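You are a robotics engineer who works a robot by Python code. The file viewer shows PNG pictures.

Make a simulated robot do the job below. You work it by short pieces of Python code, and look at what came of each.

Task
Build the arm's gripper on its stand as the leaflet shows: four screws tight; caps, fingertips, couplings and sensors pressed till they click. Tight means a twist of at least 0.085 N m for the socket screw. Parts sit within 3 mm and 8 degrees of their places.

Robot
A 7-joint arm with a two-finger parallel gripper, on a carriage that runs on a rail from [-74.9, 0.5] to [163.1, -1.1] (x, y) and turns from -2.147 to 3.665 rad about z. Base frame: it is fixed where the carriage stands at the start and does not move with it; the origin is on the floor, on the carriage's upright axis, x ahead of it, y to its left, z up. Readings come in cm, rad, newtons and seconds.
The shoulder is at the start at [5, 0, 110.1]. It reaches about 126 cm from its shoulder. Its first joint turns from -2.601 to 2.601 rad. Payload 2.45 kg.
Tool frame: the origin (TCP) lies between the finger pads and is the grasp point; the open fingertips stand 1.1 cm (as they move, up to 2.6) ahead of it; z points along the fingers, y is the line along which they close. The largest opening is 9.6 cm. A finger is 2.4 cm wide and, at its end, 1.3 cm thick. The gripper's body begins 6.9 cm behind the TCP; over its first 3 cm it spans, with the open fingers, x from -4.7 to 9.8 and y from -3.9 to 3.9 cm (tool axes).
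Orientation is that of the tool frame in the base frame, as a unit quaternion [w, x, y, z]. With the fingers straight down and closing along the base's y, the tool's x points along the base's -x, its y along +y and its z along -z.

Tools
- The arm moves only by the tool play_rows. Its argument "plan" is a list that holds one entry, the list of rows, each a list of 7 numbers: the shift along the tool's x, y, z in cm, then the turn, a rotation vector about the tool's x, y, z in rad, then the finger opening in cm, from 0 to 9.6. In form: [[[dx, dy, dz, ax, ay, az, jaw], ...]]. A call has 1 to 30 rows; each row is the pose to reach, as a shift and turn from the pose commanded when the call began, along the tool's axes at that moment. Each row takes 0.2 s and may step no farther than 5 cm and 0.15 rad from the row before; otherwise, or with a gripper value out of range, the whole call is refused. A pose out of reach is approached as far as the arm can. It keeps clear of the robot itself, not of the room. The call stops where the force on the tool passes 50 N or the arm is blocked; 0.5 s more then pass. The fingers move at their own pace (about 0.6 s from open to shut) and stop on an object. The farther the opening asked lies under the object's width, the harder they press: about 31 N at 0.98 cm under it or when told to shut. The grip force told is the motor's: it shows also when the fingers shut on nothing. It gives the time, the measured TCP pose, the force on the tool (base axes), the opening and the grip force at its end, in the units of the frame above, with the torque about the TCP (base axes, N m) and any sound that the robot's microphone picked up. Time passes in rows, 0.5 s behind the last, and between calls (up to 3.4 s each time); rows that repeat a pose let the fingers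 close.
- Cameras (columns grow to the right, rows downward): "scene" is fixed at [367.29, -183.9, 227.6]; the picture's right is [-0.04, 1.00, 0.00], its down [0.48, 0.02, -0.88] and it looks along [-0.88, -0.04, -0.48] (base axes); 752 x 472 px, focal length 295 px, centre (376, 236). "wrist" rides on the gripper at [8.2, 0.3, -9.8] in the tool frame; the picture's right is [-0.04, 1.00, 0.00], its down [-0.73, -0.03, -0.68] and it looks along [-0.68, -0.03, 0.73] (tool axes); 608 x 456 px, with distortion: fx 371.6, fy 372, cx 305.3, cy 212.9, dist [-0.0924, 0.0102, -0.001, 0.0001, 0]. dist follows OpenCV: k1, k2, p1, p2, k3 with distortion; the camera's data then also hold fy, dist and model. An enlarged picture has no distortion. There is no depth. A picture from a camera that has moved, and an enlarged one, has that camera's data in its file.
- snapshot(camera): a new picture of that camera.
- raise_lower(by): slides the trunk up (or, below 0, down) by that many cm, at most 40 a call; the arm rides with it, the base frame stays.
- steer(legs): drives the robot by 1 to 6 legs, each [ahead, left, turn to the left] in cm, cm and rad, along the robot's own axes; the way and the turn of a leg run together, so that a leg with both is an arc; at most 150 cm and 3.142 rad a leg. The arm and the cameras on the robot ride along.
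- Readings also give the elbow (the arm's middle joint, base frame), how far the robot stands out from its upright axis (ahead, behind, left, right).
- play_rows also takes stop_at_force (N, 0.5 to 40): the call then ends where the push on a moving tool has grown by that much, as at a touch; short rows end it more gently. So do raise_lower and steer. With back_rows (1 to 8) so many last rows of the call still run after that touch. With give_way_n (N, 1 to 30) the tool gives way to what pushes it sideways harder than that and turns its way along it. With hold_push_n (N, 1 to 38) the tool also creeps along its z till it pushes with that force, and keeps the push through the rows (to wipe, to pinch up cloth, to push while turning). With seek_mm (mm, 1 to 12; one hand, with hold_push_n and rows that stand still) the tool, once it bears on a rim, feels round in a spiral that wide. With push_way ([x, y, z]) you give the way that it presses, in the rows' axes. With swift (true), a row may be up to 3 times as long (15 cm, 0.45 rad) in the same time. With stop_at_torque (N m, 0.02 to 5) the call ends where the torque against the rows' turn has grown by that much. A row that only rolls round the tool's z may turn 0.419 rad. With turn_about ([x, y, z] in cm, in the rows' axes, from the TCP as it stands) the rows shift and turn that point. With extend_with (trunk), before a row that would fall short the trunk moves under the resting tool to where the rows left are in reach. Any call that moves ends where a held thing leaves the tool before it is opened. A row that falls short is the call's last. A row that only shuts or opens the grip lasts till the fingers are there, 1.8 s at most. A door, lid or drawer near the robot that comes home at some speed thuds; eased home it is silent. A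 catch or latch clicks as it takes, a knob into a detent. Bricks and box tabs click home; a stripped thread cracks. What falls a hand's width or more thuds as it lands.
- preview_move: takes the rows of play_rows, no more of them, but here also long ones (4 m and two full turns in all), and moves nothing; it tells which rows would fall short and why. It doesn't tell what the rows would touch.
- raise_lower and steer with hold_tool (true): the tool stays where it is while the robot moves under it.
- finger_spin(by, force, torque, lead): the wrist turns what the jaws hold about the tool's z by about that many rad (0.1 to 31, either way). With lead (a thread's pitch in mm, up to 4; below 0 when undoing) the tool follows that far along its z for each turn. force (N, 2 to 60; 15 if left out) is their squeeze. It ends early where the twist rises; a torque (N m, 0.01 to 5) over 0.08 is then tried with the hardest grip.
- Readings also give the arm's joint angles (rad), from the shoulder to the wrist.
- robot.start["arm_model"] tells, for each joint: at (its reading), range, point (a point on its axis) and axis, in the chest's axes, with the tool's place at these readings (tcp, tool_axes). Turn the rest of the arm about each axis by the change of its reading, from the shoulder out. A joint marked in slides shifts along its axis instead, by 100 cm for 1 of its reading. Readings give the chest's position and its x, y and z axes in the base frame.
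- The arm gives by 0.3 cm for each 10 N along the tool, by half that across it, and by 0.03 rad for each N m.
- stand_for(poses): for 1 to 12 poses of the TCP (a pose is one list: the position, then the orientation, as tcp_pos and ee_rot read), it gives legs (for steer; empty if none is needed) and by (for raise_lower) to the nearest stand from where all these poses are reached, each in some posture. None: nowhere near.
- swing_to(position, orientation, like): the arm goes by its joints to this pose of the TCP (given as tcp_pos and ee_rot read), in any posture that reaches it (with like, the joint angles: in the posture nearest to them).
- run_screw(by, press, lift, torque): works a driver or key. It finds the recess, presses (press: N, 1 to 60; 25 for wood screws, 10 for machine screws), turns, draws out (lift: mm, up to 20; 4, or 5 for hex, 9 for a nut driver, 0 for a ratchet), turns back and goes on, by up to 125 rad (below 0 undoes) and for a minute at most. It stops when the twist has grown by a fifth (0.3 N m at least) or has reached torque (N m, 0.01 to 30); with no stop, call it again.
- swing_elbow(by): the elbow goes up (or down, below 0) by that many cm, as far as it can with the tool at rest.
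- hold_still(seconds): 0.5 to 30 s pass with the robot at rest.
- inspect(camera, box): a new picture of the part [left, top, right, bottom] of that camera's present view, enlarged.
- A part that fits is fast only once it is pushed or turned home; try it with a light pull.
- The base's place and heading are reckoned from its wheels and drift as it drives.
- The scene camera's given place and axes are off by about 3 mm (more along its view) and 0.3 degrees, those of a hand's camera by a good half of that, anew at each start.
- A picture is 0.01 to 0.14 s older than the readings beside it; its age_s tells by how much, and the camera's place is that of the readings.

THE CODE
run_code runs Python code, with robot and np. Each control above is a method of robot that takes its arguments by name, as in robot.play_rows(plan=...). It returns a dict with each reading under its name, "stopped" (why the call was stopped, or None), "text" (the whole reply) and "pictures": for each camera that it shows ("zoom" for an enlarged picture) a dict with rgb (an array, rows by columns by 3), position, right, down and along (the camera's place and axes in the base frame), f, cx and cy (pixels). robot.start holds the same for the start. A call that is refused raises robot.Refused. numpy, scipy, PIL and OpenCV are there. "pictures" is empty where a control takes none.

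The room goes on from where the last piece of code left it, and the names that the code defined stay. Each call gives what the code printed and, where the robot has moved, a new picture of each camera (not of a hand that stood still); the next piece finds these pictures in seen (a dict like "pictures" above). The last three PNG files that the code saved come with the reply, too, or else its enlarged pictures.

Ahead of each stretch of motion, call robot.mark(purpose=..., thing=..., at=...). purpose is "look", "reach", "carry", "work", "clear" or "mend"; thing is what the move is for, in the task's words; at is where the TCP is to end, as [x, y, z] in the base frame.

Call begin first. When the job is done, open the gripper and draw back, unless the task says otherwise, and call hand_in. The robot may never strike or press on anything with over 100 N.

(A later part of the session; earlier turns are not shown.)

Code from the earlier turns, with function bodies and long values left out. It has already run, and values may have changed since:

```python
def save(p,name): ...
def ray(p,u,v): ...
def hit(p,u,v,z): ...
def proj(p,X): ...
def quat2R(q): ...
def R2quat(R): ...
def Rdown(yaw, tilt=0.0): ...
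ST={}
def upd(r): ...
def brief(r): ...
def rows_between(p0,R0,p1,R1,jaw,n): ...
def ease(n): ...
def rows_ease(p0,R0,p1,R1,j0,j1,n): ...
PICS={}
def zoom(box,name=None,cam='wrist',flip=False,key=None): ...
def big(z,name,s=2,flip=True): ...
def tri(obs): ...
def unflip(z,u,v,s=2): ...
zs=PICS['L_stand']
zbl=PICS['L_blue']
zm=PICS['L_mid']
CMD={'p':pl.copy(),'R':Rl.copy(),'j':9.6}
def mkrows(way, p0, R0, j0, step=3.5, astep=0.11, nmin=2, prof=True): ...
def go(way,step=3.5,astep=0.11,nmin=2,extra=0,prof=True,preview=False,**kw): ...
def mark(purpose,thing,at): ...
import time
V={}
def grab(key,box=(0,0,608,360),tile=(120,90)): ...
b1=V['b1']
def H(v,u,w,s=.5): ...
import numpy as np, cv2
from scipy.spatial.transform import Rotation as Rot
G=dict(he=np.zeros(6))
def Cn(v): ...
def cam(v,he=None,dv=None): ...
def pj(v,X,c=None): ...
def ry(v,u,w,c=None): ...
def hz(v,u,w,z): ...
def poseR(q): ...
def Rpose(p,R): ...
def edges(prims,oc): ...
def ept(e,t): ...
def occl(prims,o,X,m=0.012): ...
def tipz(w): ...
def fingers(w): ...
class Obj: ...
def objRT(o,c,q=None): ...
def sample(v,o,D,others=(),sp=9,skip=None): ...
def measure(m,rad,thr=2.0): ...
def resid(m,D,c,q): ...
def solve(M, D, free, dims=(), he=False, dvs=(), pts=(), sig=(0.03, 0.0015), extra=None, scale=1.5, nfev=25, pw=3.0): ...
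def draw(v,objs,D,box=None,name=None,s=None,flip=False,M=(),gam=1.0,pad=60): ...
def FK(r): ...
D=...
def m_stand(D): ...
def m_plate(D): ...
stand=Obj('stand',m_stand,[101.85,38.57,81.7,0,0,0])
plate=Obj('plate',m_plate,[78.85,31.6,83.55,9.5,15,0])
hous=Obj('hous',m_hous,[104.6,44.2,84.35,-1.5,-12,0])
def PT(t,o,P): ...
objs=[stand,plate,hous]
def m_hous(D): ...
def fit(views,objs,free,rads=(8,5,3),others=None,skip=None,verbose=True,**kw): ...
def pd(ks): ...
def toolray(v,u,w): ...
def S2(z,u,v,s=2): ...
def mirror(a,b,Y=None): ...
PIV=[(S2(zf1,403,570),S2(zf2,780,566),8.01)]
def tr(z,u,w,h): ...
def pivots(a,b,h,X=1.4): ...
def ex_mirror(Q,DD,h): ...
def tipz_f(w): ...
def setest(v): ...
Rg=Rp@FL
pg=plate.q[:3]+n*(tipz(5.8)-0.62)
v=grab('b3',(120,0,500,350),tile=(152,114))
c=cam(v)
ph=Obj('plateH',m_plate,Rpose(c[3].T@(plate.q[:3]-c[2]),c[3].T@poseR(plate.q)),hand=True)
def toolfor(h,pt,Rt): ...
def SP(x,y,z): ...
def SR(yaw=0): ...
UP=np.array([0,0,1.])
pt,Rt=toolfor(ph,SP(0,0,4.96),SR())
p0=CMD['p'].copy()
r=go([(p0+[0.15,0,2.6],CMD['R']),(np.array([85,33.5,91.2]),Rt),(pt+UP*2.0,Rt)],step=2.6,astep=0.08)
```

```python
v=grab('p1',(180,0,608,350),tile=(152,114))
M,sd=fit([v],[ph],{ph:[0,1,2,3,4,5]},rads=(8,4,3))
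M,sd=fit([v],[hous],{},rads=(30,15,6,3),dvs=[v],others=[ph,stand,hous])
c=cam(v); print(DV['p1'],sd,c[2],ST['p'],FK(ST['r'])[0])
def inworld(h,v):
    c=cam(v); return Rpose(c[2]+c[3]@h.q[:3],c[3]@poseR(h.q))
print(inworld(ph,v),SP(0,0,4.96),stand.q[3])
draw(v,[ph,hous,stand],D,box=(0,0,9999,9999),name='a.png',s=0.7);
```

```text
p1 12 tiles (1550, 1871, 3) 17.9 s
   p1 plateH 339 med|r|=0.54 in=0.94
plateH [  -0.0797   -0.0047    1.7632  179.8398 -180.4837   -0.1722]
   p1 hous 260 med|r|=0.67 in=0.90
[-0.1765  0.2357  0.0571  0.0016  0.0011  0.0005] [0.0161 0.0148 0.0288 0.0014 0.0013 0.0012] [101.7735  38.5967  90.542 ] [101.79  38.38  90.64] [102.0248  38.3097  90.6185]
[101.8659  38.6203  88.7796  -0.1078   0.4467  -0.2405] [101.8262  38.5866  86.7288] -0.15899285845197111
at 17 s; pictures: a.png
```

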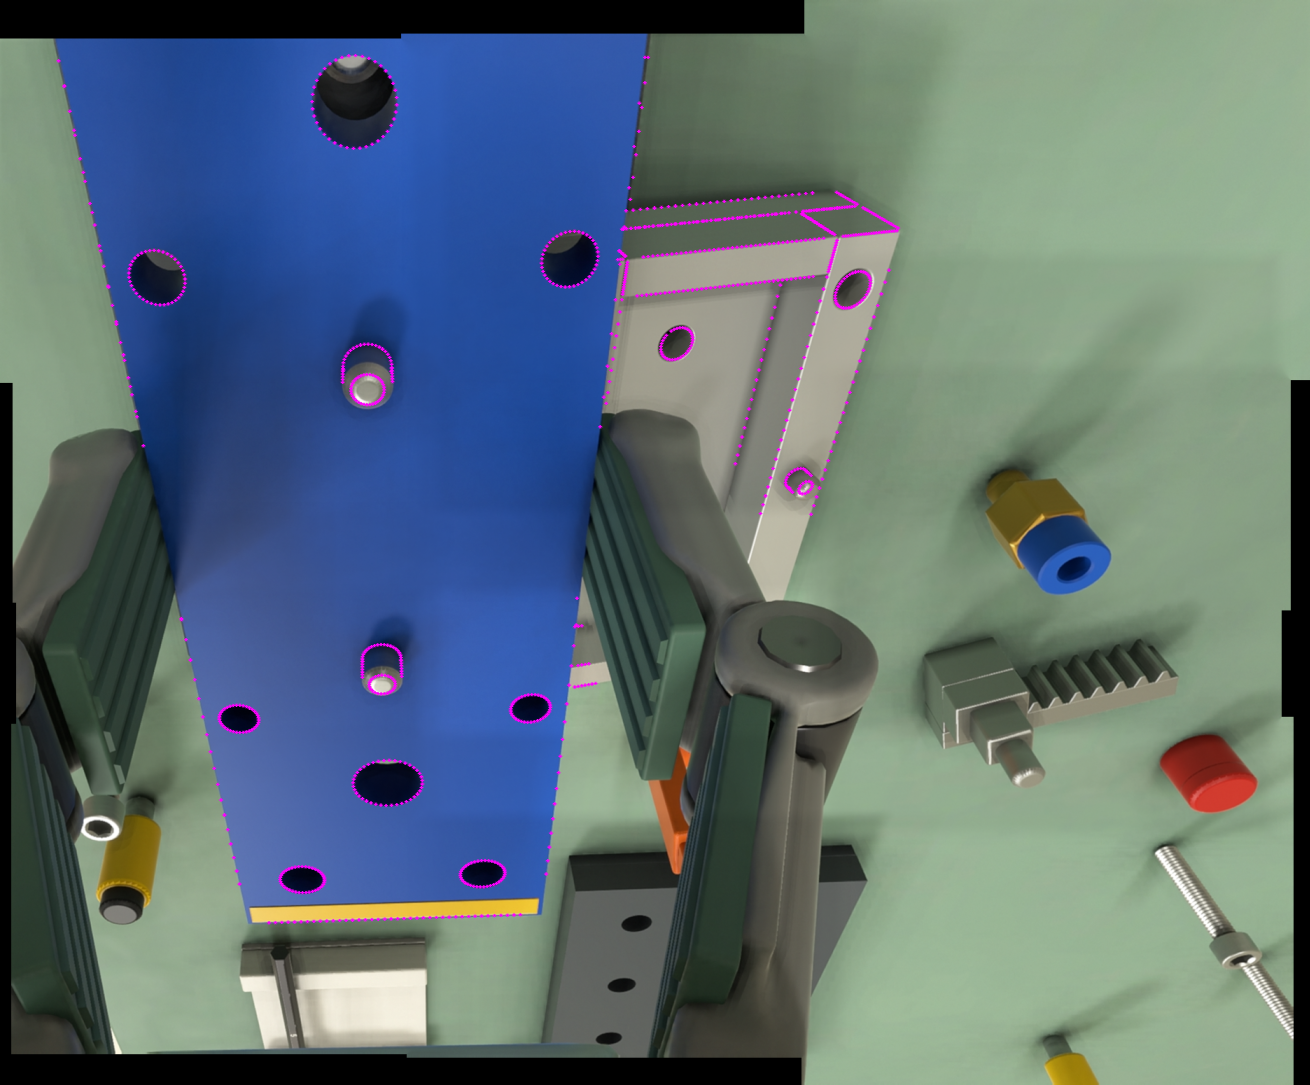

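```python
z=zoom([270,0,330,45],key='pin'); z['key']='p1'
im=cv2.resize(z['rgb'],None,fx=2,fy=2,interpolation=cv2.INTER_CUBIC); im=(255*(im/255.)**0.6).astype(np.uint8)
def circ3(v,im,c,r,s=2,col=(255,0,255),R=np.eye(3)):
    t=np.linspace(0,2*np.pi,60); X=c+r*np.stack([np.cos(t),np.sin(t),0*t],1)@R.T
    for u in pj(v,X): cv2.circle(im,(int((u[0]+.5)*s),int((u[1]+.5)*s)),1,col,-1)
circ3(z,im,SP(-D['spx'],0,D['skz']+D['sph']),D['sr1']-0.1); circ3(z,im,SP(-D['spx'],0,D['skz']+D['sph']-0.15),D['sr1'],col=(0,255,0))
save(im,'a.png')
draw(v,[hous],D,name='b.png',box=(850,200,1350,1000));
```

```text
at 17 s; pictures: a.png, b.png
```

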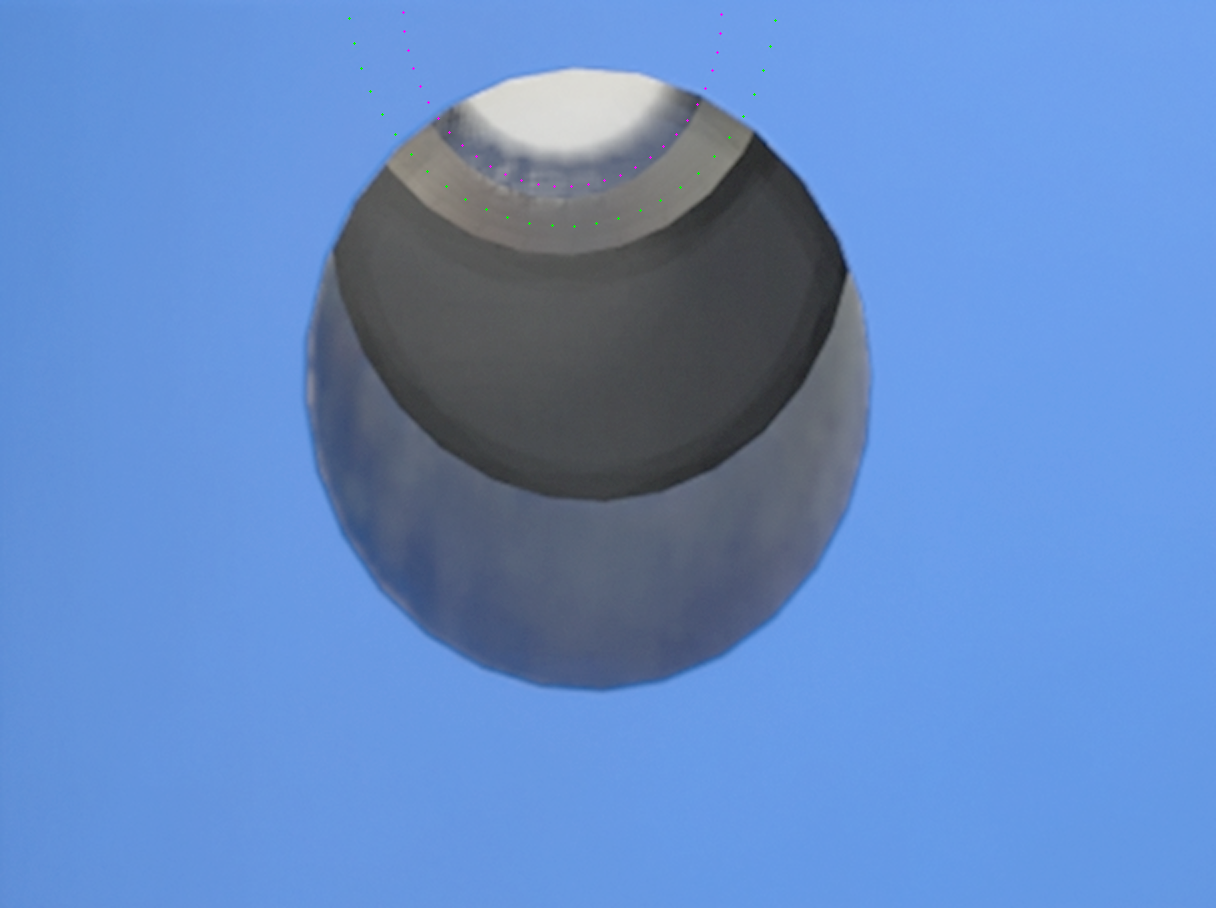

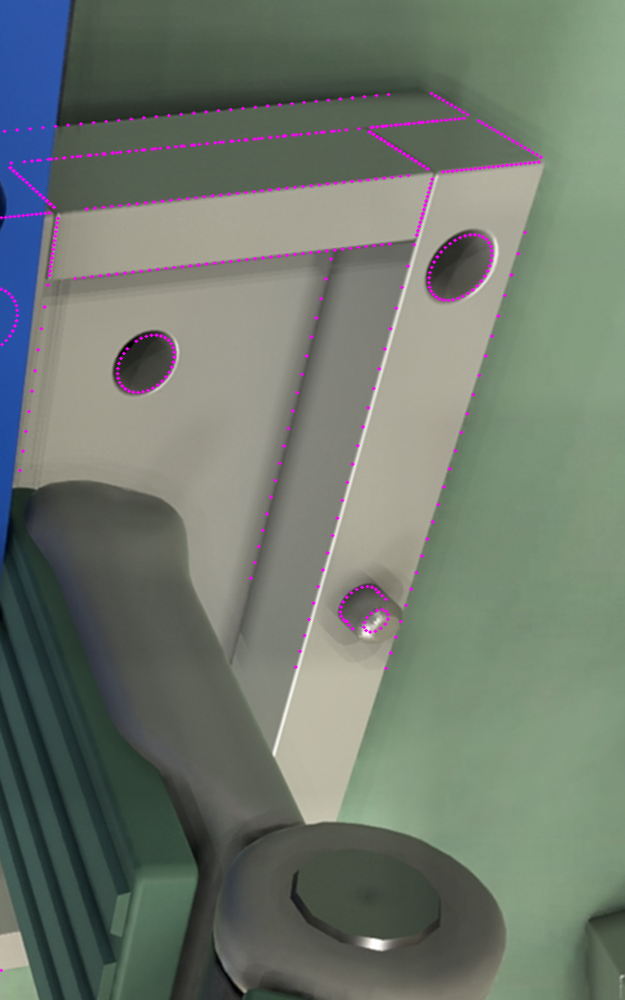

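```python
setest(v)
pt,Rt=toolfor(ph,SP(0.01,0,4.96),SR()); print(pt)
r=go([(pt+UP*1.3,Rt),(pt-UP*0.3,Rt)],step=0.4,prof=False,stop_at_force=7)
```

```text
est-cmd [0.037  0.0182 0.0413] [ 0.0086 -0.0052  0.0006]
[101.7512  38.5768  88.4917]
t=18.8 p=[101.92, 38.26, 89.29] yaw=179.54 z=[ 0.     0.004 -1.   ] F=[3.1, -2.3, -4.8] T=[-0.01, 0.0, -0.06] w=5.78 g=30.8 stop=stopped in row 6: the force on the tool changed by as much as was asked; the commanded pose now lies on the row's line, as far along as the tool got q= [-0.569, 1.583, 0.133, 0.129, 0.003, -1.581, 0.569] ["joints allow a turn about the tool's z of: [2.443, -3.491]", "stopped in row 6: the force on the tool changed by as much as was asked; the commanded pose now lies on the row's line, as far along as the tool got"]
   err [ 0.1688 -0.3168  1.0983] [-0.0044  0.003  -0.0024]
at 19 s; pictures: scene, wrist
```

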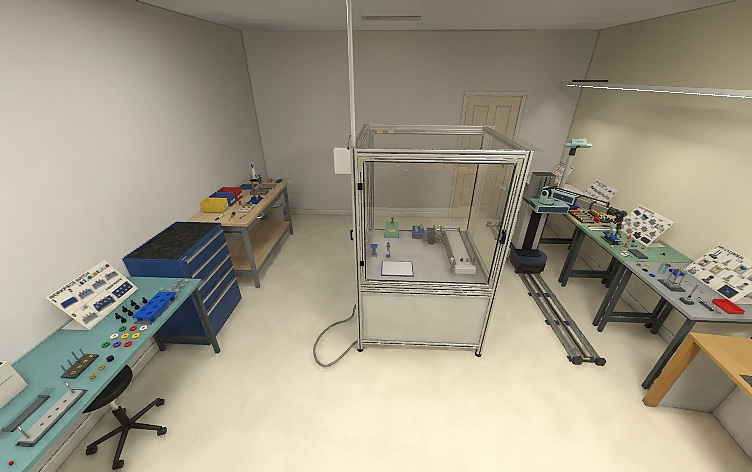

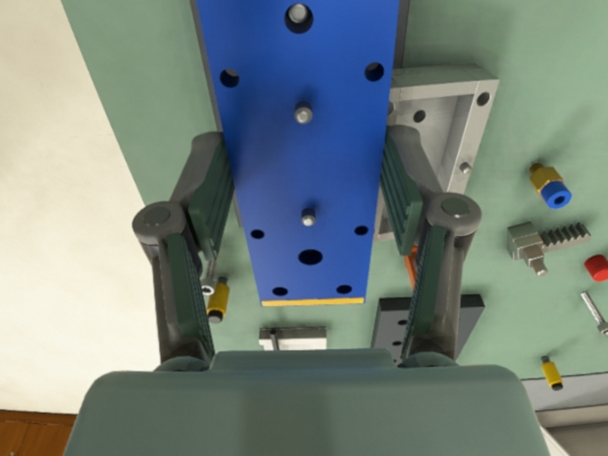

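```python
v=grab('p2',(180,0,510,260),tile=(152,114))
M,sd=fit([v],[ph],{ph:[0,1,2,3,4,5]},rads=(8,4,3))
DV['p2']=DV['p1'].copy()
M,sd=fit([v],[hous,stand],{},rads=(30,15,6,3),dvs=[v],others=[ph,stand,hous],sig=(0.2,0.003))
c=cam(v); print(DV['p2'],c[2],ST['p'],FK(ST['r'])[0])
print(inworld(ph,v),SP(0,0,4.96),stand.q[3])
draw(v,[ph,hous,stand],D,box=(0,0,9999,9999),name='a.png',s=0.9);
```

```text
p2 9 tiles (1102, 1412, 3) 11.5 s
   p2 plateH 241 med|r|=0.29 in=0.95
plateH [  -0.0877   -0.0048    1.7761  179.8464 -180.4046   -0.0079]
   p2 hous 300 med|r|=0.84 in=0.87
   p2 stand 28 med|r|=0.13 in=1.00
[-0.1288  0.2398 -0.1416 -0.0004  0.0009 -0.0005] [101.7213  38.6116  89.227 ] [101.92  38.26  89.29] [101.8059  38.2851  89.3729]
[101.8094  38.6134  87.4509  -0.2425  -0.1703  -0.009 ] [101.8262  38.5866  86.7288] -0.15899285845197111
at 19 s; pictures: a.png
```

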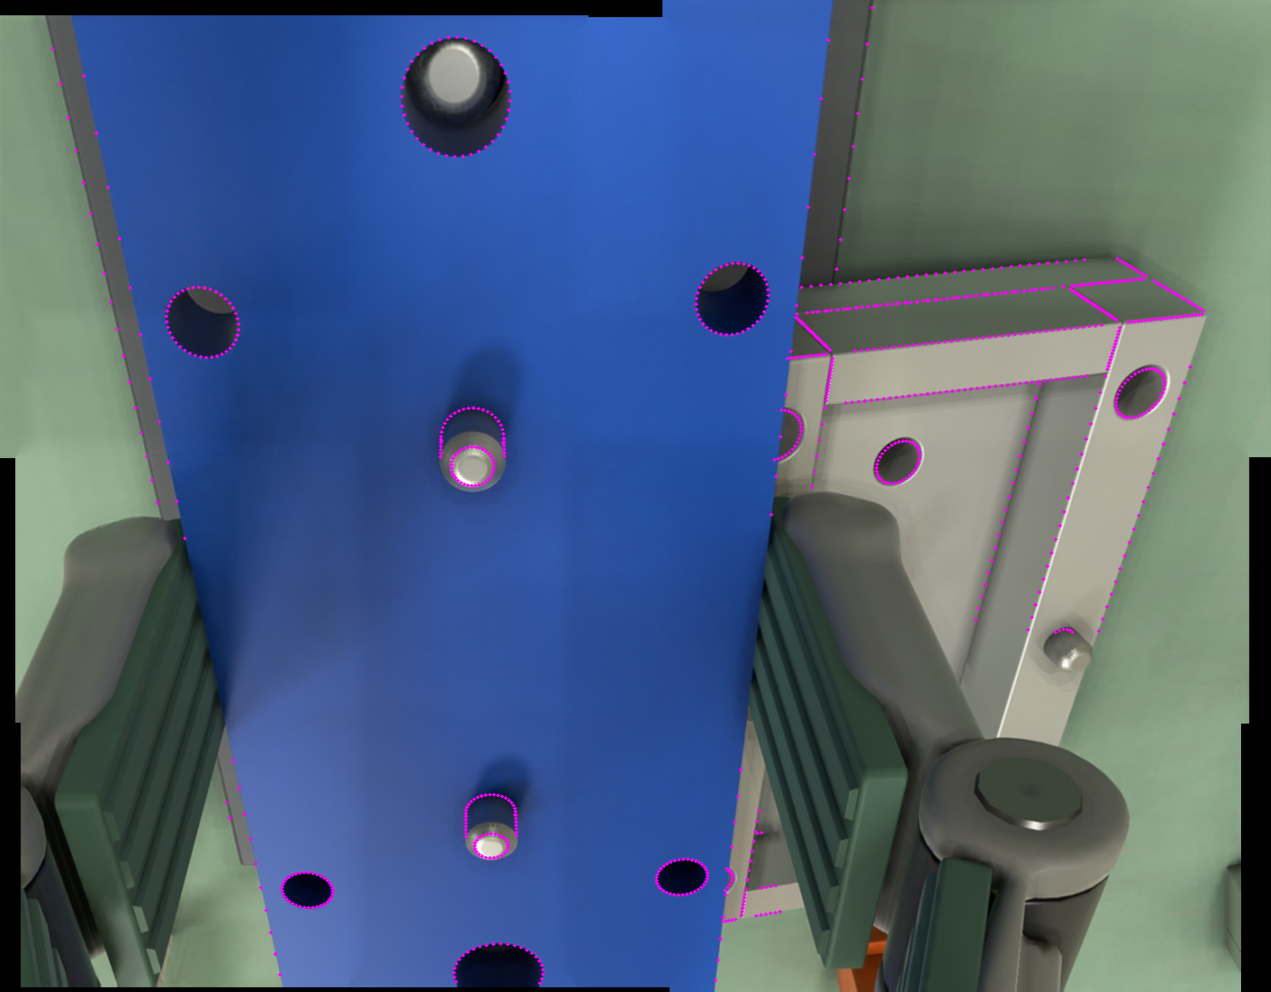

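```python
setest(v)
p0=CMD['p'].copy(); R0=Rot.from_rotvec([0.002,0,0.0015]).as_matrix()@CMD['R']
r=go([(p0+[0.065,-0.05,-0.15],R0),(p0+[0.065,-0.05,-1.1],R0)],step=0.2,prof=False,stop_at_force=12)
```

```text
est-cmd [-0.1987  0.3516 -0.063 ] [ 0.0001 -0.0003  0.0011]
t=20.2 p=[101.84, 38.24, 88.58] yaw=179.77 z=[-0.002   0.01   -0.9999] F=[3.6, 0.1, 2.1] T=[-0.12, 0.24, 0.02] w=5.78 g=31.5 stop=None q= [-0.567, 1.573, 0.133, 0.129, 0.007, -1.569, 0.565] ["joints allow a turn about the tool's z of: [2.443, -3.491]"]
   err [ 0.0537 -0.3216  0.453 ] [0.0039 0.0023 0.0014]
at 20 s; pictures: scene, wrist
```

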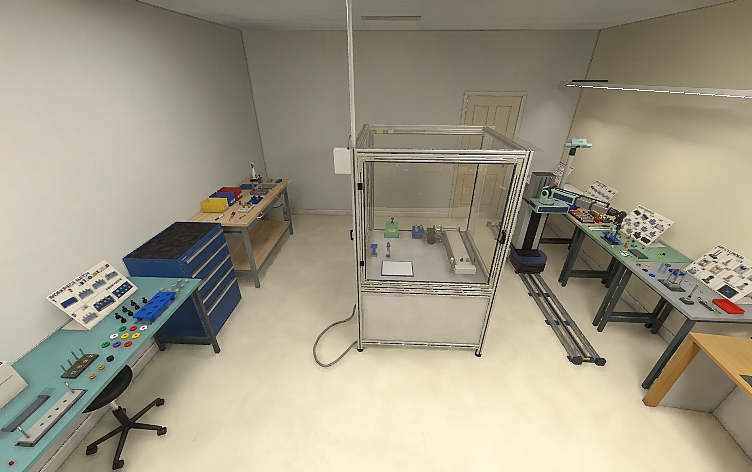

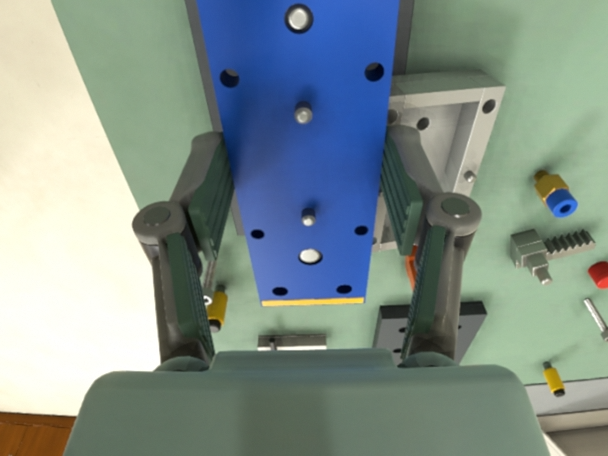

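```python
ZT=81.74
print('orange2',[hz(*unflip(zs,*uv),ZT) for uv in [(873,165),(947,255),(1038,243)]])
print('orange1',[hz(*unflip(zm,*uv),ZT) for uv in [(451,432),(492,474),(588,448)]])
print('black1',[hz(*unflip(zm,*uv),ZT) for uv in [(790,434),(824,451),(870,427)]])
print('red1',hz(*unflip(zm,503,610),ZT),'coupl1',hz(*unflip(zm,322,816),ZT),'coupl2',hz(*unflip(zm,1079,646),ZT))
print('rack1',[hz(*unflip(zm,*uv),ZT) for uv in [(221,586),(290,584),(70,547)]])
p1=V['p1']
print('rack2',[hz(*H(p1,*uv,.7),ZT) for uv in [(924,655),(995,638),(1140,640)]],'red2',hz(*H(p1,1198,760,.7),ZT),'screwC',hz(*H(p1,1164,852,.7),ZT),'sens2',hz(*H(p1,1056,1042,.7),ZT))
print('gear',hz(*unflip(zbl,268,645),ZT+1.0))
print('sens1',hz(*unflip(PICS['L_r1'],885,692),ZT))
```

```text
orange2 [array([111.9163,  47.6231,  81.74  ]), array([112.3291,  44.9911,  81.74  ]), array([114.3927,  45.2123,  81.74  ])]
orange1 [array([93.4278, 60.9433, 81.74  ]), array([94.266 , 59.1713, 81.74  ]), array([96.7757, 60.0764, 81.74  ])]
black1 [array([101.9188,  60.348 ,  81.74  ]), array([102.6066,  59.6035,  81.74  ]), array([103.9889,  60.5169,  81.74  ])]
red1 [93.9485 54.1482 81.74  ] coupl1 [89.4876 48.0202 81.74  ] coupl2 [106.6114  52.2093  81.74  ]
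rack1 [array([87.5266, 55.3564, 81.74  ]), array([89.1276, 55.3343, 81.74  ]), array([83.9697, 56.9734, 81.74  ])]
rack2 [array([111.5264,  51.9163,  81.74  ]), array([111.0547,  53.4827,  81.74  ]), array([111.3343,  57.1014,  81.74  ])] red2 [115.9943  60.7979  81.74  ] screwC [120.2573  61.8801  81.74  ] sens2 [132.3971  63.514   81.74  ]
gear [70.2115 36.5832 82.74  ]
sens1 [116.1332  31.6967  81.74  ]
at 20 s; pictures: none, as the robot has not moved
```

```python
CMD['p']=np.array([101.75,38.6,88.3]) # commanded pose in the picture frame
p0=CMD['p'].copy()
mark('clear','blue base plate',p0+UP*3.5)
r=go([(p0+UP*0.15,CMD['R'],7.0)],nmin=1,extra=1)
plate.q=np.array([*SP(0,0,4.96),stand.q[3],0,0])
Rh=poseR(hous.q); nh=Rh[:,2]; Rg=Rh@Rdown(-90); pg=hous.q[:3]+nh*(tipz(9.0)-1.3); print(pg)
mark('reach','housing',pg)
r=go([(p0+UP*3.2,CMD['R'],7.6),(np.array([103.3,42.5,92.3]),Rdown(235),9.0),(pg+nh*4.6,Rg,9.6)],step=2.5,astep=0.11)
```

```text
t=20.9 p=[101.57, 38.29, 88.49] yaw=179.77 z=[-0.002   0.01   -0.9999] F=[0.4, 0.3, 1.0] T=[-0.01, -0.02, 0.01] w=6.96 g=0.0 stop=None q= [-0.567, 1.571, 0.133, 0.129, 0.009, -1.569, 0.567] ["joints allow a turn about the tool's z of: [2.443, -3.491]"]
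   err [-0.18 -0.31  0.04] [0.0039 0.0023 0.0014]
[104.5787  44.2343  84.4601]
t=24.6 p=[104.54, 44.89, 88.93] yaw=-92.01 z=[ 0.0164 -0.2028 -0.9791] F=[-0.2, -0.2, -0.5] T=[-0.01, 0.0, 0.0] w=9.55 g=0.1 stop=None q= [-0.668, 1.573, 0.175, 0.171, -0.173, -1.686, -0.885] ["joints allow a turn about the tool's z of: [3.84, -2.094]"]
   err [ 0.0347 -0.3014 -0.0288] [ 0.0054 -0.0002  0.0008]
at 25 s; pictures: scene, wrist
```

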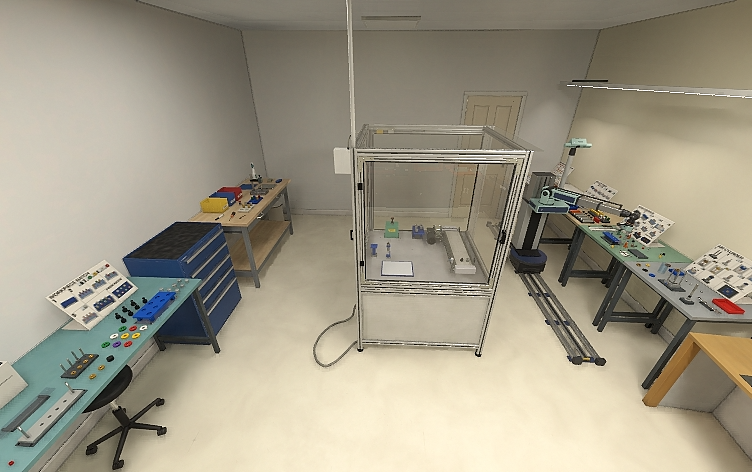

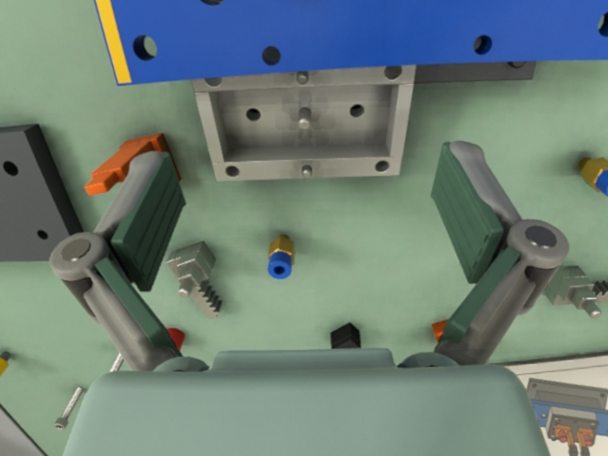

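```python
v=grab('h1',(60,0,560,330),tile=(140,105))
def predict(v):
    # start the view's correction from the commanded pose
    DV[v['key']]=np.zeros(6); c=cam(v); DV[v['key']]=np.array([*(CMD['p']-c[2]),0,0,0])
predict(v); print(DV['h1'])
M,sd=fit([v],[hous],{},rads=(25,12,5,3),dvs=[v],others=[plate,stand,hous],sig=(0.3,0.003))
print(DV['h1'])
M,sd=fit([v],[plate],{plate:[0,1,2,3]},rads=(15,6,3),others=[plate,stand,hous])
print(SP(0,0,4.96))
draw(v,[plate,hous,stand],D,box=(0,0,9999,9999),name='a.png',s=0.62);
```

```text
h1 16 tiles (1545, 2356, 3) 32.0 s
[-0.0194  0.169  -0.0519  0.      0.      0.    ]
   h1 hous 549 med|r|=1.39 in=0.56
[-0.0644  0.2209 -0.1222 -0.0033 -0.001  -0.0021]
   h1 plate 168 med|r|=0.67 in=0.86
plate [101.8152  38.6314  86.731   -0.1542   0.       0.    ]
[101.8262  38.5866  86.7288]
at 25 s; pictures: a.png
```

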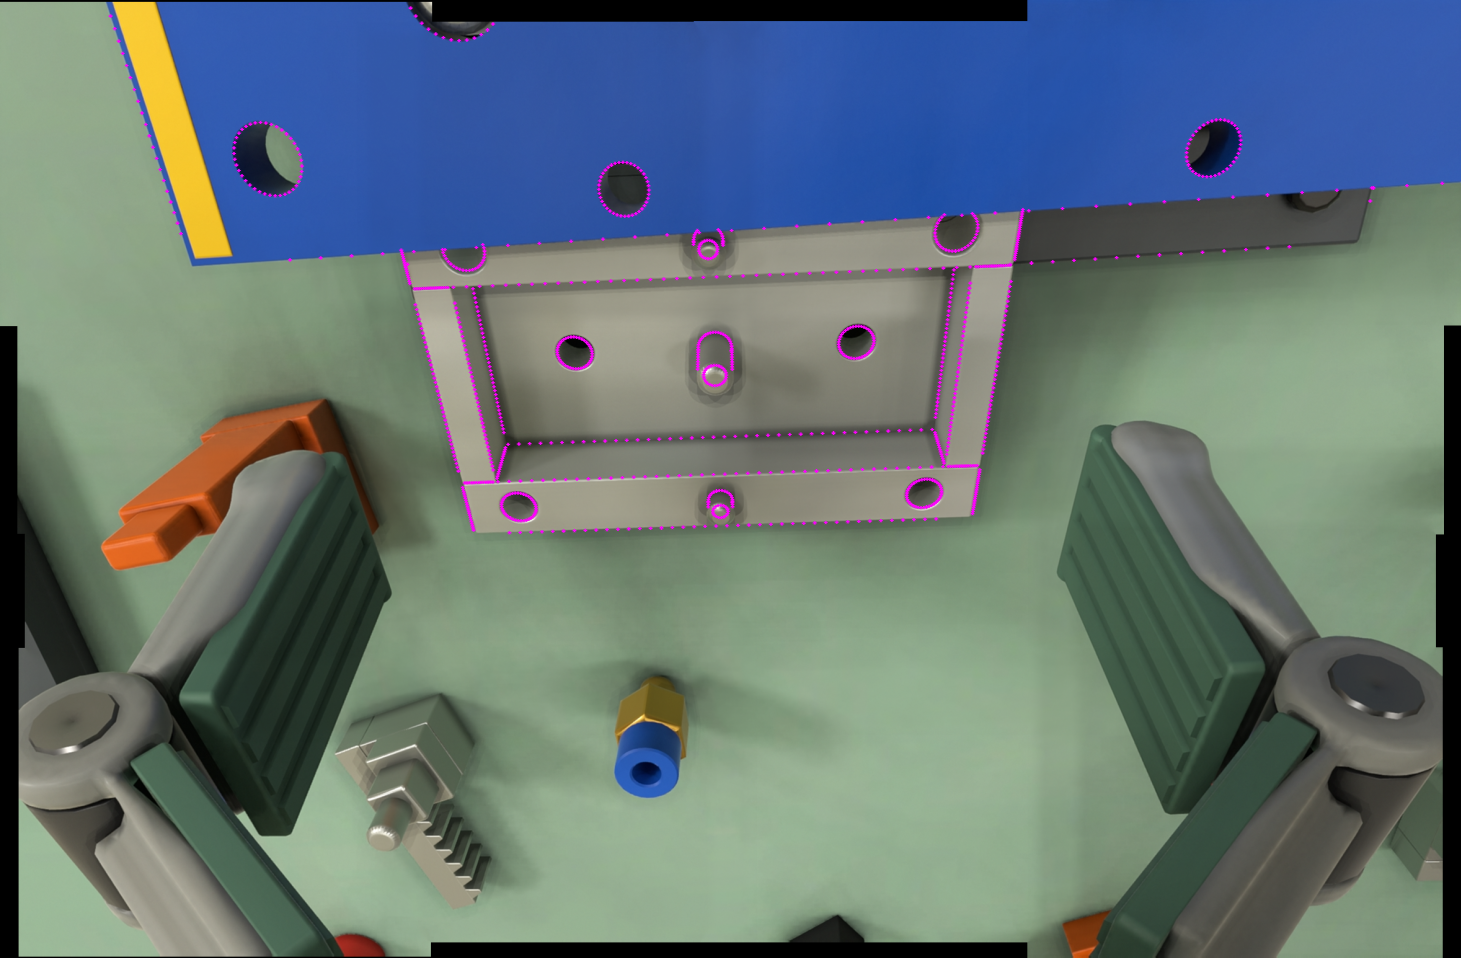

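```python
plate0=Obj('plate0',m_plate,[78.7835,31.6481,83.551,9.5062,16.0149,0.136])
PIV.append((H(v,70,722,.62),H(v,1377,685,.62),9.57))
def pivots(a,b,h,X=1.65):
    o,d=tr(*a,h); o2,d2=tr(*b,h); return o+d*(X-o[0])/d[0],o2+d2*(X-o2[0])/d2[0]
def ex_mirror(Q,DD,h):
    out=[]
    for a,b,w in PIV:
        A,B=pivots(a,b,h); out+=[(A[1]+B[1])/0.03,(A[2]-B[2])/0.03]
    return out
def fitm(sets,free,rads=(4,3),skip=None,verbose=True,**kw):
    # sets: (view,[objs to measure],[occluders])
    for rad in rads:
        M=[]
        for v,os_,oc in sets:
            for o in os_:
                m=sample(v,o,D,oc,skip=skip)
                if m is not None and len(m['u'])>2:
                    m=measure(m,rad)
                    if len(m['u'])>2: M.append(m)
        rs,sd=solve(M,D,free,**kw)
    if verbose:
        print('  '+'; '.join('%s/%s n=%d med=%.2f'%(m['v'].get('key'),m['o'].name,len(r),np.median(abs(r))) for m,r in zip(M,rs)))
        for o in free: print(o.name,o.q)
    return M,sd
D.update(pt=1.0,px=9.4)
dims=['sbx','sby','sbz','skx','sky','skz','spx','py','shx','shy','shr','ppx','phr1','phr2','ptx','pty','ptr','hx','hy','hz','hix','hiy','hfl','hhr','hpr','hph','har','hah','hfr']
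t0=time.time()
sets=[(zs,[stand,hous],[stand,hous]),(zbl,[plate0],[]),(b1,[stand,hous,plate0],[stand,hous]),(V['b2'],[stand,plate0],[stand,hous]),(V['p1'],[hous,ph],[ph,stand,hous]),(V['h1'],[hous,plate,stand],[plate,stand,hous])]
ph.q=np.array([-0.0797,-0.0047,1.7632,179.8398,-180.4837,-0.1722])
M,sd=fitm(sets,{stand:[0,1,2,3],plate0:[0,1,2,3,4,5],hous:[0,1,2,3,4,5],plate:[0,1,2,3],ph:[0,1,2,3,4,5]},rads=(5,3),dims=dims,he=True,dvs=[zs,b1,V['b2'],V['p1'],V['h1']],nfev=8,extra=ex_mirror,sig=(0.12,0.0017))
pd(dims); print(G['he'],time.time()-t0)
for k in DV: print(k,DV[k])
for a,b,w in PIV: print(w,*pivots(a,b,G['he']))
```

```text
L/stand n=328 med=0.54; L/hous n=210 med=0.37; L/plate0 n=122 med=0.38; b1/stand n=421 med=0.55; b1/hous n=359 med=0.50; b1/plate0 n=301 med=0.28; b2/stand n=238 med=0.42; b2/plate0 n=295 med=0.29; p1/hous n=272 med=0.26; p1/plateH n=343 med=0.26; h1/hous n=596 med=0.36; h1/plate n=169 med=0.31; h1/stand n=16 med=0.41
stand [101.9192  38.4602  81.7944  -0.2467   0.       0.    ]
plate0 [78.7798 31.5434 83.5674  9.4193 15.9171  0.2792]
hous [104.6836  44.1044  84.4284  -1.8263 -12.2029  -1.24  ]
plate [101.9127  38.4766  86.8036  -0.2172   0.       0.    ]
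plateH [  -0.0515   -0.0117    1.7296  179.966  -180.443    -0.0981]
{'sbx': 8.0, 'sby': 4.495, 'sbz': 0.739, 'skx': 6.157, 'sky': 2.184, 'skz': 3.938, 'spx': 5.318, 'py': 2.906, 'shx': 3.613, 'shy': 2.334, 'shr': 0.318, 'ppx': 2.411, 'phr1': 0.429, 'phr2': 0.596, 'ptx': 8.025, 'pty': 1.704, 'ptr': 0.426, 'hx': 4.513, 'hy': 2.903, 'hz': 1.983, 'hix': 3.925, 'hiy': 1.804, 'hfl': 0.802, 'hhr': 0.336, 'hpr': 0.239, 'hph': 0.371, 'har': 0.302, 'hah': 0.947, 'hfr': 0.33}
[ 0.0766 -0.0215 -0.1305 -0.001   0.0003  0.0004] 28.127472639083862
L [ 0.0136 -0.1296  0.0952 -0.0004 -0.0006  0.0009]
b1 [ 0.0328 -0.0688  0.0391 -0.0003 -0.0005  0.    ]
b2 [-0.0351 -0.0422 -0.0882 -0.      0.0007 -0.0015]
b3 [-0.0711  0.048  -0.0701  0.0005  0.0008  0.0005]
p1 [-0.0528  0.1338  0.0502  0.0007  0.0002  0.0004]
p2 [-0.1288  0.2398 -0.1416 -0.0004  0.0009 -0.0005]
h1 [ 0.0426  0.1073 -0.0959  0.0003  0.0006 -0.0008]
8.01 [ 1.65   -5.0986 -3.1992] [ 1.65    5.0888 -3.2302]
6.84 [ 1.65   -4.4909 -2.8805] [ 1.65    4.5108 -2.8534]
5.78 [ 1.65   -4.0089 -2.6872] [ 1.65    4.0252 -2.6787]
9.57 [ 1.65   -5.8689 -3.8561] [ 1.65    5.8413 -3.8638]
at 25 s; pictures: none, as the robot has not moved
```

```python
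D.update(spx=5.3,py=2.895,shx=3.6,shy=2.325,ppx=2.4,ptx=8.0,pty=1.7,hx=4.495,hy=2.895,hz=1.98,hfl=0.79,hiy=1.8,hix=3.905)
dims=['sbx','sby','sbz','skx','sky','skz']
M,sd=fitm(sets,{stand:[0,1,2,3],plate0:[0,1,2,3,4,5],hous:[0,1,2,3,4,5],plate:[0,1,2,3],ph:[0,1,2,3,4,5]},rads=(3,),dims=dims,he=True,dvs=[zs,b1,V['b2'],V['p1'],V['h1']],nfev=8,extra=ex_mirror,sig=(0.12,0.0017))
pd(dims); print(G['he'])
for k in DV: print(k,DV[k])
for a,b,w in PIV: print(w,*pivots(a,b,G['he']))
setest(V['h1'])
Rh=poseR(hous.q); nh=Rh[:,2]; Rg=Rh@Rdown(-90); pg=hous.q[:3]+nh*(tipz(9.0)-1.3); print(pg)
r=go([(pg+nh*2.4,Rg,9.6),(pg,Rg,9.6)],step=1.0,stop_at_force=5)
```

```text
L/stand n=329 med=0.54; L/hous n=205 med=0.37; L/plate0 n=120 med=0.49; b1/stand n=421 med=0.52; b1/hous n=356 med=0.52; b1/plate0 n=299 med=0.33; b2/stand n=238 med=0.40; b2/plate0 n=295 med=0.47; p1/hous n=273 med=0.21; p1/plateH n=339 med=0.39; h1/hous n=600 med=0.48; h1/plate n=169 med=0.29; h1/stand n=17 med=0.45
stand [101.9041  38.4406  81.8294  -0.2715   0.       0.    ]
plate0 [78.8125 31.5542 83.6083  9.4015 15.8622  0.3724]
hous [104.6512  44.0626  84.4718  -1.8682 -12.2373  -1.3428]
plate [101.8792  38.46    86.8026  -0.269    0.       0.    ]
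plateH [  -0.0475   -0.0139    1.7177  180.0102 -180.4607   -0.1467]
{'sbx': 7.98, 'sby': 4.483, 'sbz': 0.737, 'skx': 6.144, 'sky': 2.178, 'skz': 3.93}
[ 0.0554 -0.0093 -0.0991 -0.0002 -0.0001  0.0011]
L [ 0.009  -0.1164  0.0729 -0.0007 -0.0001  0.0012]
b1 [ 0.0669 -0.0496  0.0199  0.0002 -0.0006  0.0002]
b2 [-0.002  -0.0196 -0.0719  0.0001  0.0006 -0.0015]
b3 [-0.0711  0.048  -0.0701  0.0005  0.0008  0.0005]
p1 [-0.0747  0.1222  0.0677  0.0004  0.0004  0.0004]
p2 [-0.1288  0.2398 -0.1416 -0.0004  0.0009 -0.0005]
h1 [ 0.0018  0.0639 -0.0883  0.0006 -0.0006 -0.0011]
8.01 [ 1.65   -5.0805 -3.195 ] [ 1.65    5.0708 -3.2256]
6.84 [ 1.65   -4.4744 -2.8775] [ 1.65    4.4951 -2.8505]
5.78 [ 1.65   -3.9938 -2.6848] [ 1.65    4.0116 -2.6766]
9.57 [ 1.65   -5.8487 -3.8498] [ 1.65    5.8205 -3.8562]
est-cmd [ 0.0213 -0.1051 -0.0364] [ 0.0054 -0.0008 -0.0007]
[104.6501  44.0776  84.5407]
t=26.9 p=[104.6, 43.88, 84.59] yaw=-92.09 z=[ 0.0147 -0.2126 -0.977 ] F=[0.3, 0.9, 0.0] T=[0.0, 0.01, -0.01] w=9.55 g=0.1 stop=None q= [-0.66, 1.517, 0.173, 0.169, -0.18, -1.635, -0.885] ["joints allow a turn about the tool's z of: [3.84, -2.094]"]
   err [-0.0501 -0.1976  0.0493] [0.     0.0015 0.0008]
at 27 s; pictures: scene, wrist
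```

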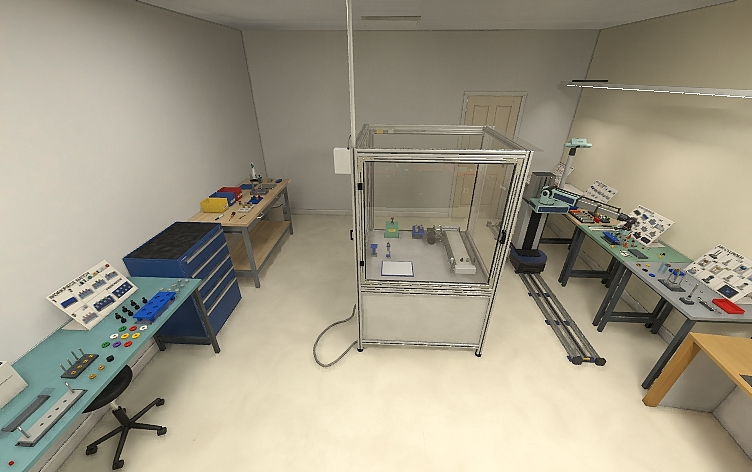

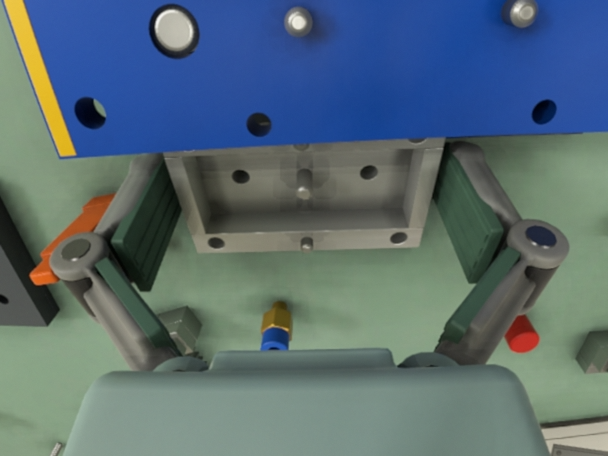

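```python
r=go([(pg,Rg,7.85)],nmin=1,extra=1)
hh=Obj('housH',m_hous,Rpose(Rg.T@(hous.q[:3]-pg),Rg.T@Rh),hand=True); print(hh.q)
def PP(x,y,z): return plate.q[:3]+poseR(plate.q)@np.array([x,y,z],float)
def PR(yaw=0): return poseR([0,0,0,plate.q[3]+yaw,0,0])
if 8.7<r['gripper_width']<9.1:
    pt,Rt=toolfor(hh,PP(0,0,2.0),PR())
    mark('carry','housing',pt)
    r=go([(pg+[0,0.8,0.45],Rg),(pg+[0,1.5,2.0],Rg),(pg+[-0.2,1.4,4.6],Rg),(pg+[-0.8,-0.5,6.2],Rt),(pt+UP*1.5,Rt)],step=1.2,astep=0.06)
```

```text
t=27.9 p=[104.65, 43.85, 84.68] yaw=-92.19 z=[ 0.0159 -0.2141 -0.9767] F=[0.0, 0.2, 2.8] T=[0.0, -0.11, 0.01] w=9.01 g=30.8 stop=None q= [-0.661, 1.517, 0.173, 0.169, -0.183, -1.634, -0.883] ['mean force: [-0.03, 0.32, 1.68]', "joints allow a turn about the tool's z of: [3.84, -2.094]"]
   err [-0.0001 -0.2276  0.1393] [-0.0016 -0.     -0.0005]
[  0.       0.       0.0705 -90.     180.       0.    ]
t=31.0 p=[101.95, 38.33, 90.52] yaw=-90.49 z=[ 0.0028 -0.     -1.    ] F=[-0.8, 0.6, -1.6] T=[0.02, -0.03, 0.0] w=9.01 g=31.0 stop=None q= [-0.569, 1.599, 0.133, 0.131, 0.0, -1.599, -1.0] ["joints allow a turn about the tool's z of: [4.014, -1.92]"]
   err [ 0.0708 -0.13    0.1469] [-0.     -0.0028 -0.0038]
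at 31 s; pictures: scene, wrist
```

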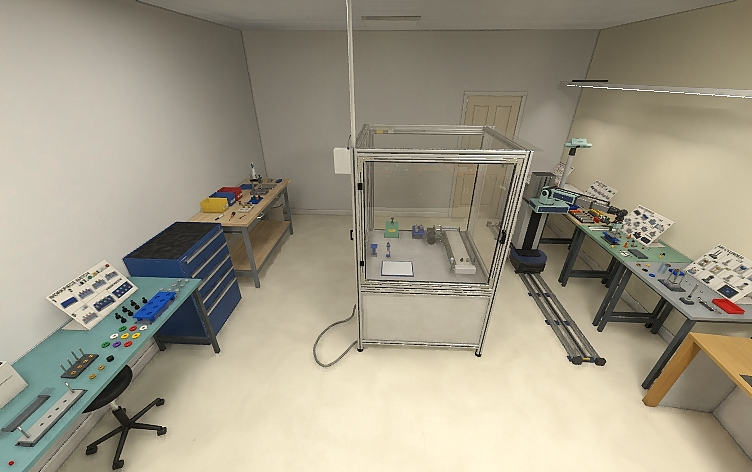

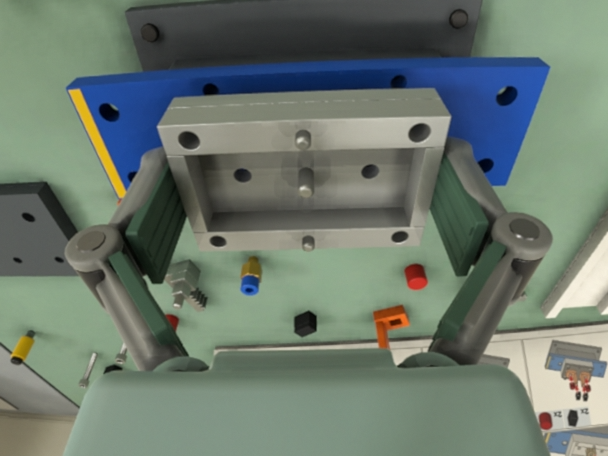

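```python
v=grab('h2',(50,0,560,340),tile=(140,105))
predict(v)
M,sd=fit([v],[hh],{hh:[0,1,2,3,4,5]},rads=(25,12,5,3))
M,sd=fit([v],[plate,stand],{},rads=(25,12,5,3),dvs=[v],others=[plate,stand,hh],sig=(0.3,0.003))
print(DV['h2'],inworld(hh,v),PP(0,0,2),plate.q[3])
draw(v,[plate,hh,stand],D,box=(0,0,9999,9999),name='a.png',s=0.62);
```

```text
h2 16 tiles (1593, 2406, 3) 29.1 s
   h2 housH 805 med|r|=0.53 in=0.83
housH [ -0.0968  -0.023    0.1425 -89.9278 179.8937  -0.2491]
   h2 plate 280 med|r|=0.33 in=0.99
   h2 stand 82 med|r|=0.74 in=0.82
[-0.0497 -0.0011 -0.2367 -0.0005  0.      0.0025] [101.9157  38.5278  90.3247  -0.5521  -0.0421   0.1777] [101.8792  38.46    88.8026] -0.26896247392104583
at 31 s; pictures: a.png
```

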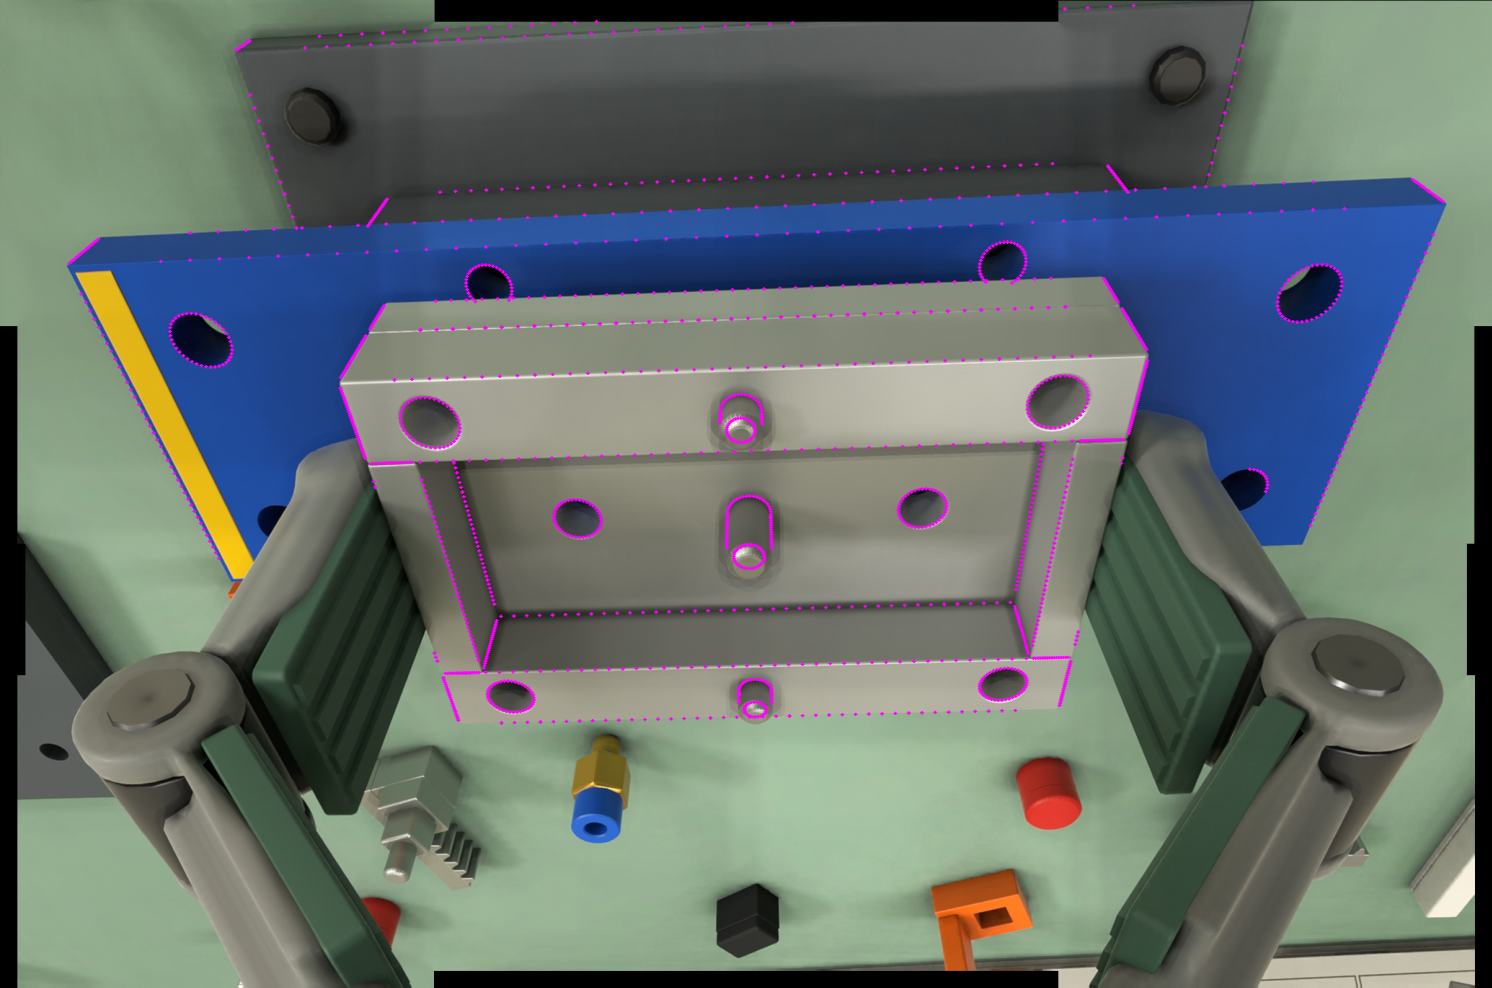

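```python
setest(v)
pt,Rt=toolfor(hh,PP(0,0,2.0),PR()); print(pt)
r=go([(pt+UP*1.1,Rt),(pt-UP*0.2,Rt)],step=0.25,prof=False,stop_at_force=10)
```

```text
est-cmd [ 0.0126 -0.0289  0.094 ] [ 0.0011 -0.0013 -0.0037]
[101.8552  38.363   88.9448]
t=32.8 p=[101.91, 38.12, 88.94] yaw=-90.00 z=[ 0.0042 -0.0014 -1.    ] F=[0.2, 0.1, 3.6] T=[0.07, 0.01, -0.03] w=9.01 g=30.7 stop=None q= [-0.567, 1.578, 0.133, 0.129, -0.002, -1.574, -1.009] ["joints allow a turn about the tool's z of: [4.014, -1.92]"]
   err [ 0.0548 -0.243   0.1952] [-0.0033  0.0001  0.0034]
at 33 s; pictures: scene, wrist
```

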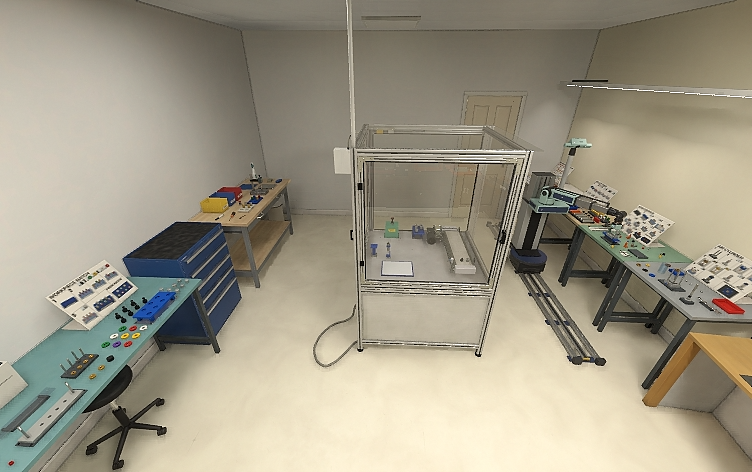

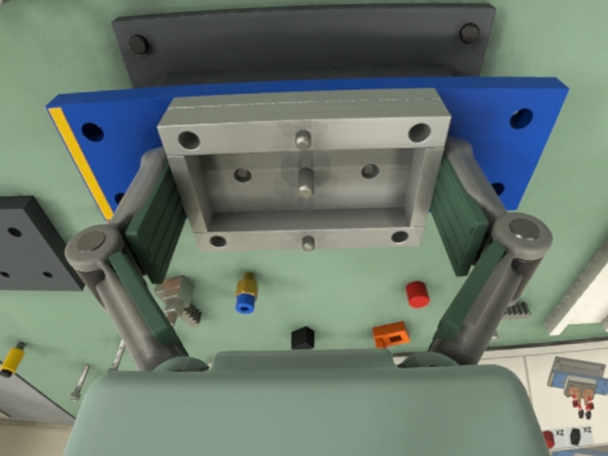

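```python
hous.q=np.array([*PP(0,0,2.0),plate.q[3],0,0])
p0=CMD['p'].copy(); R0=CMD['R'].copy()
mark('clear','housing',p0+UP*4)
r=go([(p0+UP*0.2,R0,9.6)],nmin=1,extra=1)
mark('reach','pinion',[70.2,36.5,84.6])
r=go([(p0+UP*3.6,R0,9.6),(p0+[-5,-0.3,5.2],R0,8.5),(np.array([74,36.6,92.5]),Rdown(-90),4.0),(np.array([70.3,36.5,89]),Rdown(-90),3.4)],step=2.8)
```

```text
t=33.5 p=[101.97, 38.11, 89.05] yaw=-90.00 z=[ 0.0042 -0.0014 -1.    ] F=[0.1, -0.5, 0.4] T=[0.03, -0.01, -0.01] w=9.61 g=0.1 stop=None q= [-0.567, 1.578, 0.133, 0.131, -0.002, -1.574, -1.011] ["joints allow a turn about the tool's z of: [4.014, -1.92]"]
   err [ 0.1148 -0.253   0.1052] [-0.0033  0.0001  0.0034]
t=37.1 p=[70.17, 36.37, 89.17] yaw=-90.08 z=[-0.0057 -0.0028 -1.    ] F=[0.5, 0.3, 0.6] T=[0.0, 0.0, -0.07] w=3.37 g=0.0 stop=None q= [-0.899, 1.585, 0.007, 0.005, 0.002, -1.592, -0.679] ["joints allow a turn about the tool's z of: [3.665, -2.269]"]
   err [-0.13 -0.13  0.17] [-0.0028  0.0057 -0.0014]
at 37 s; pictures: scene, wrist
```

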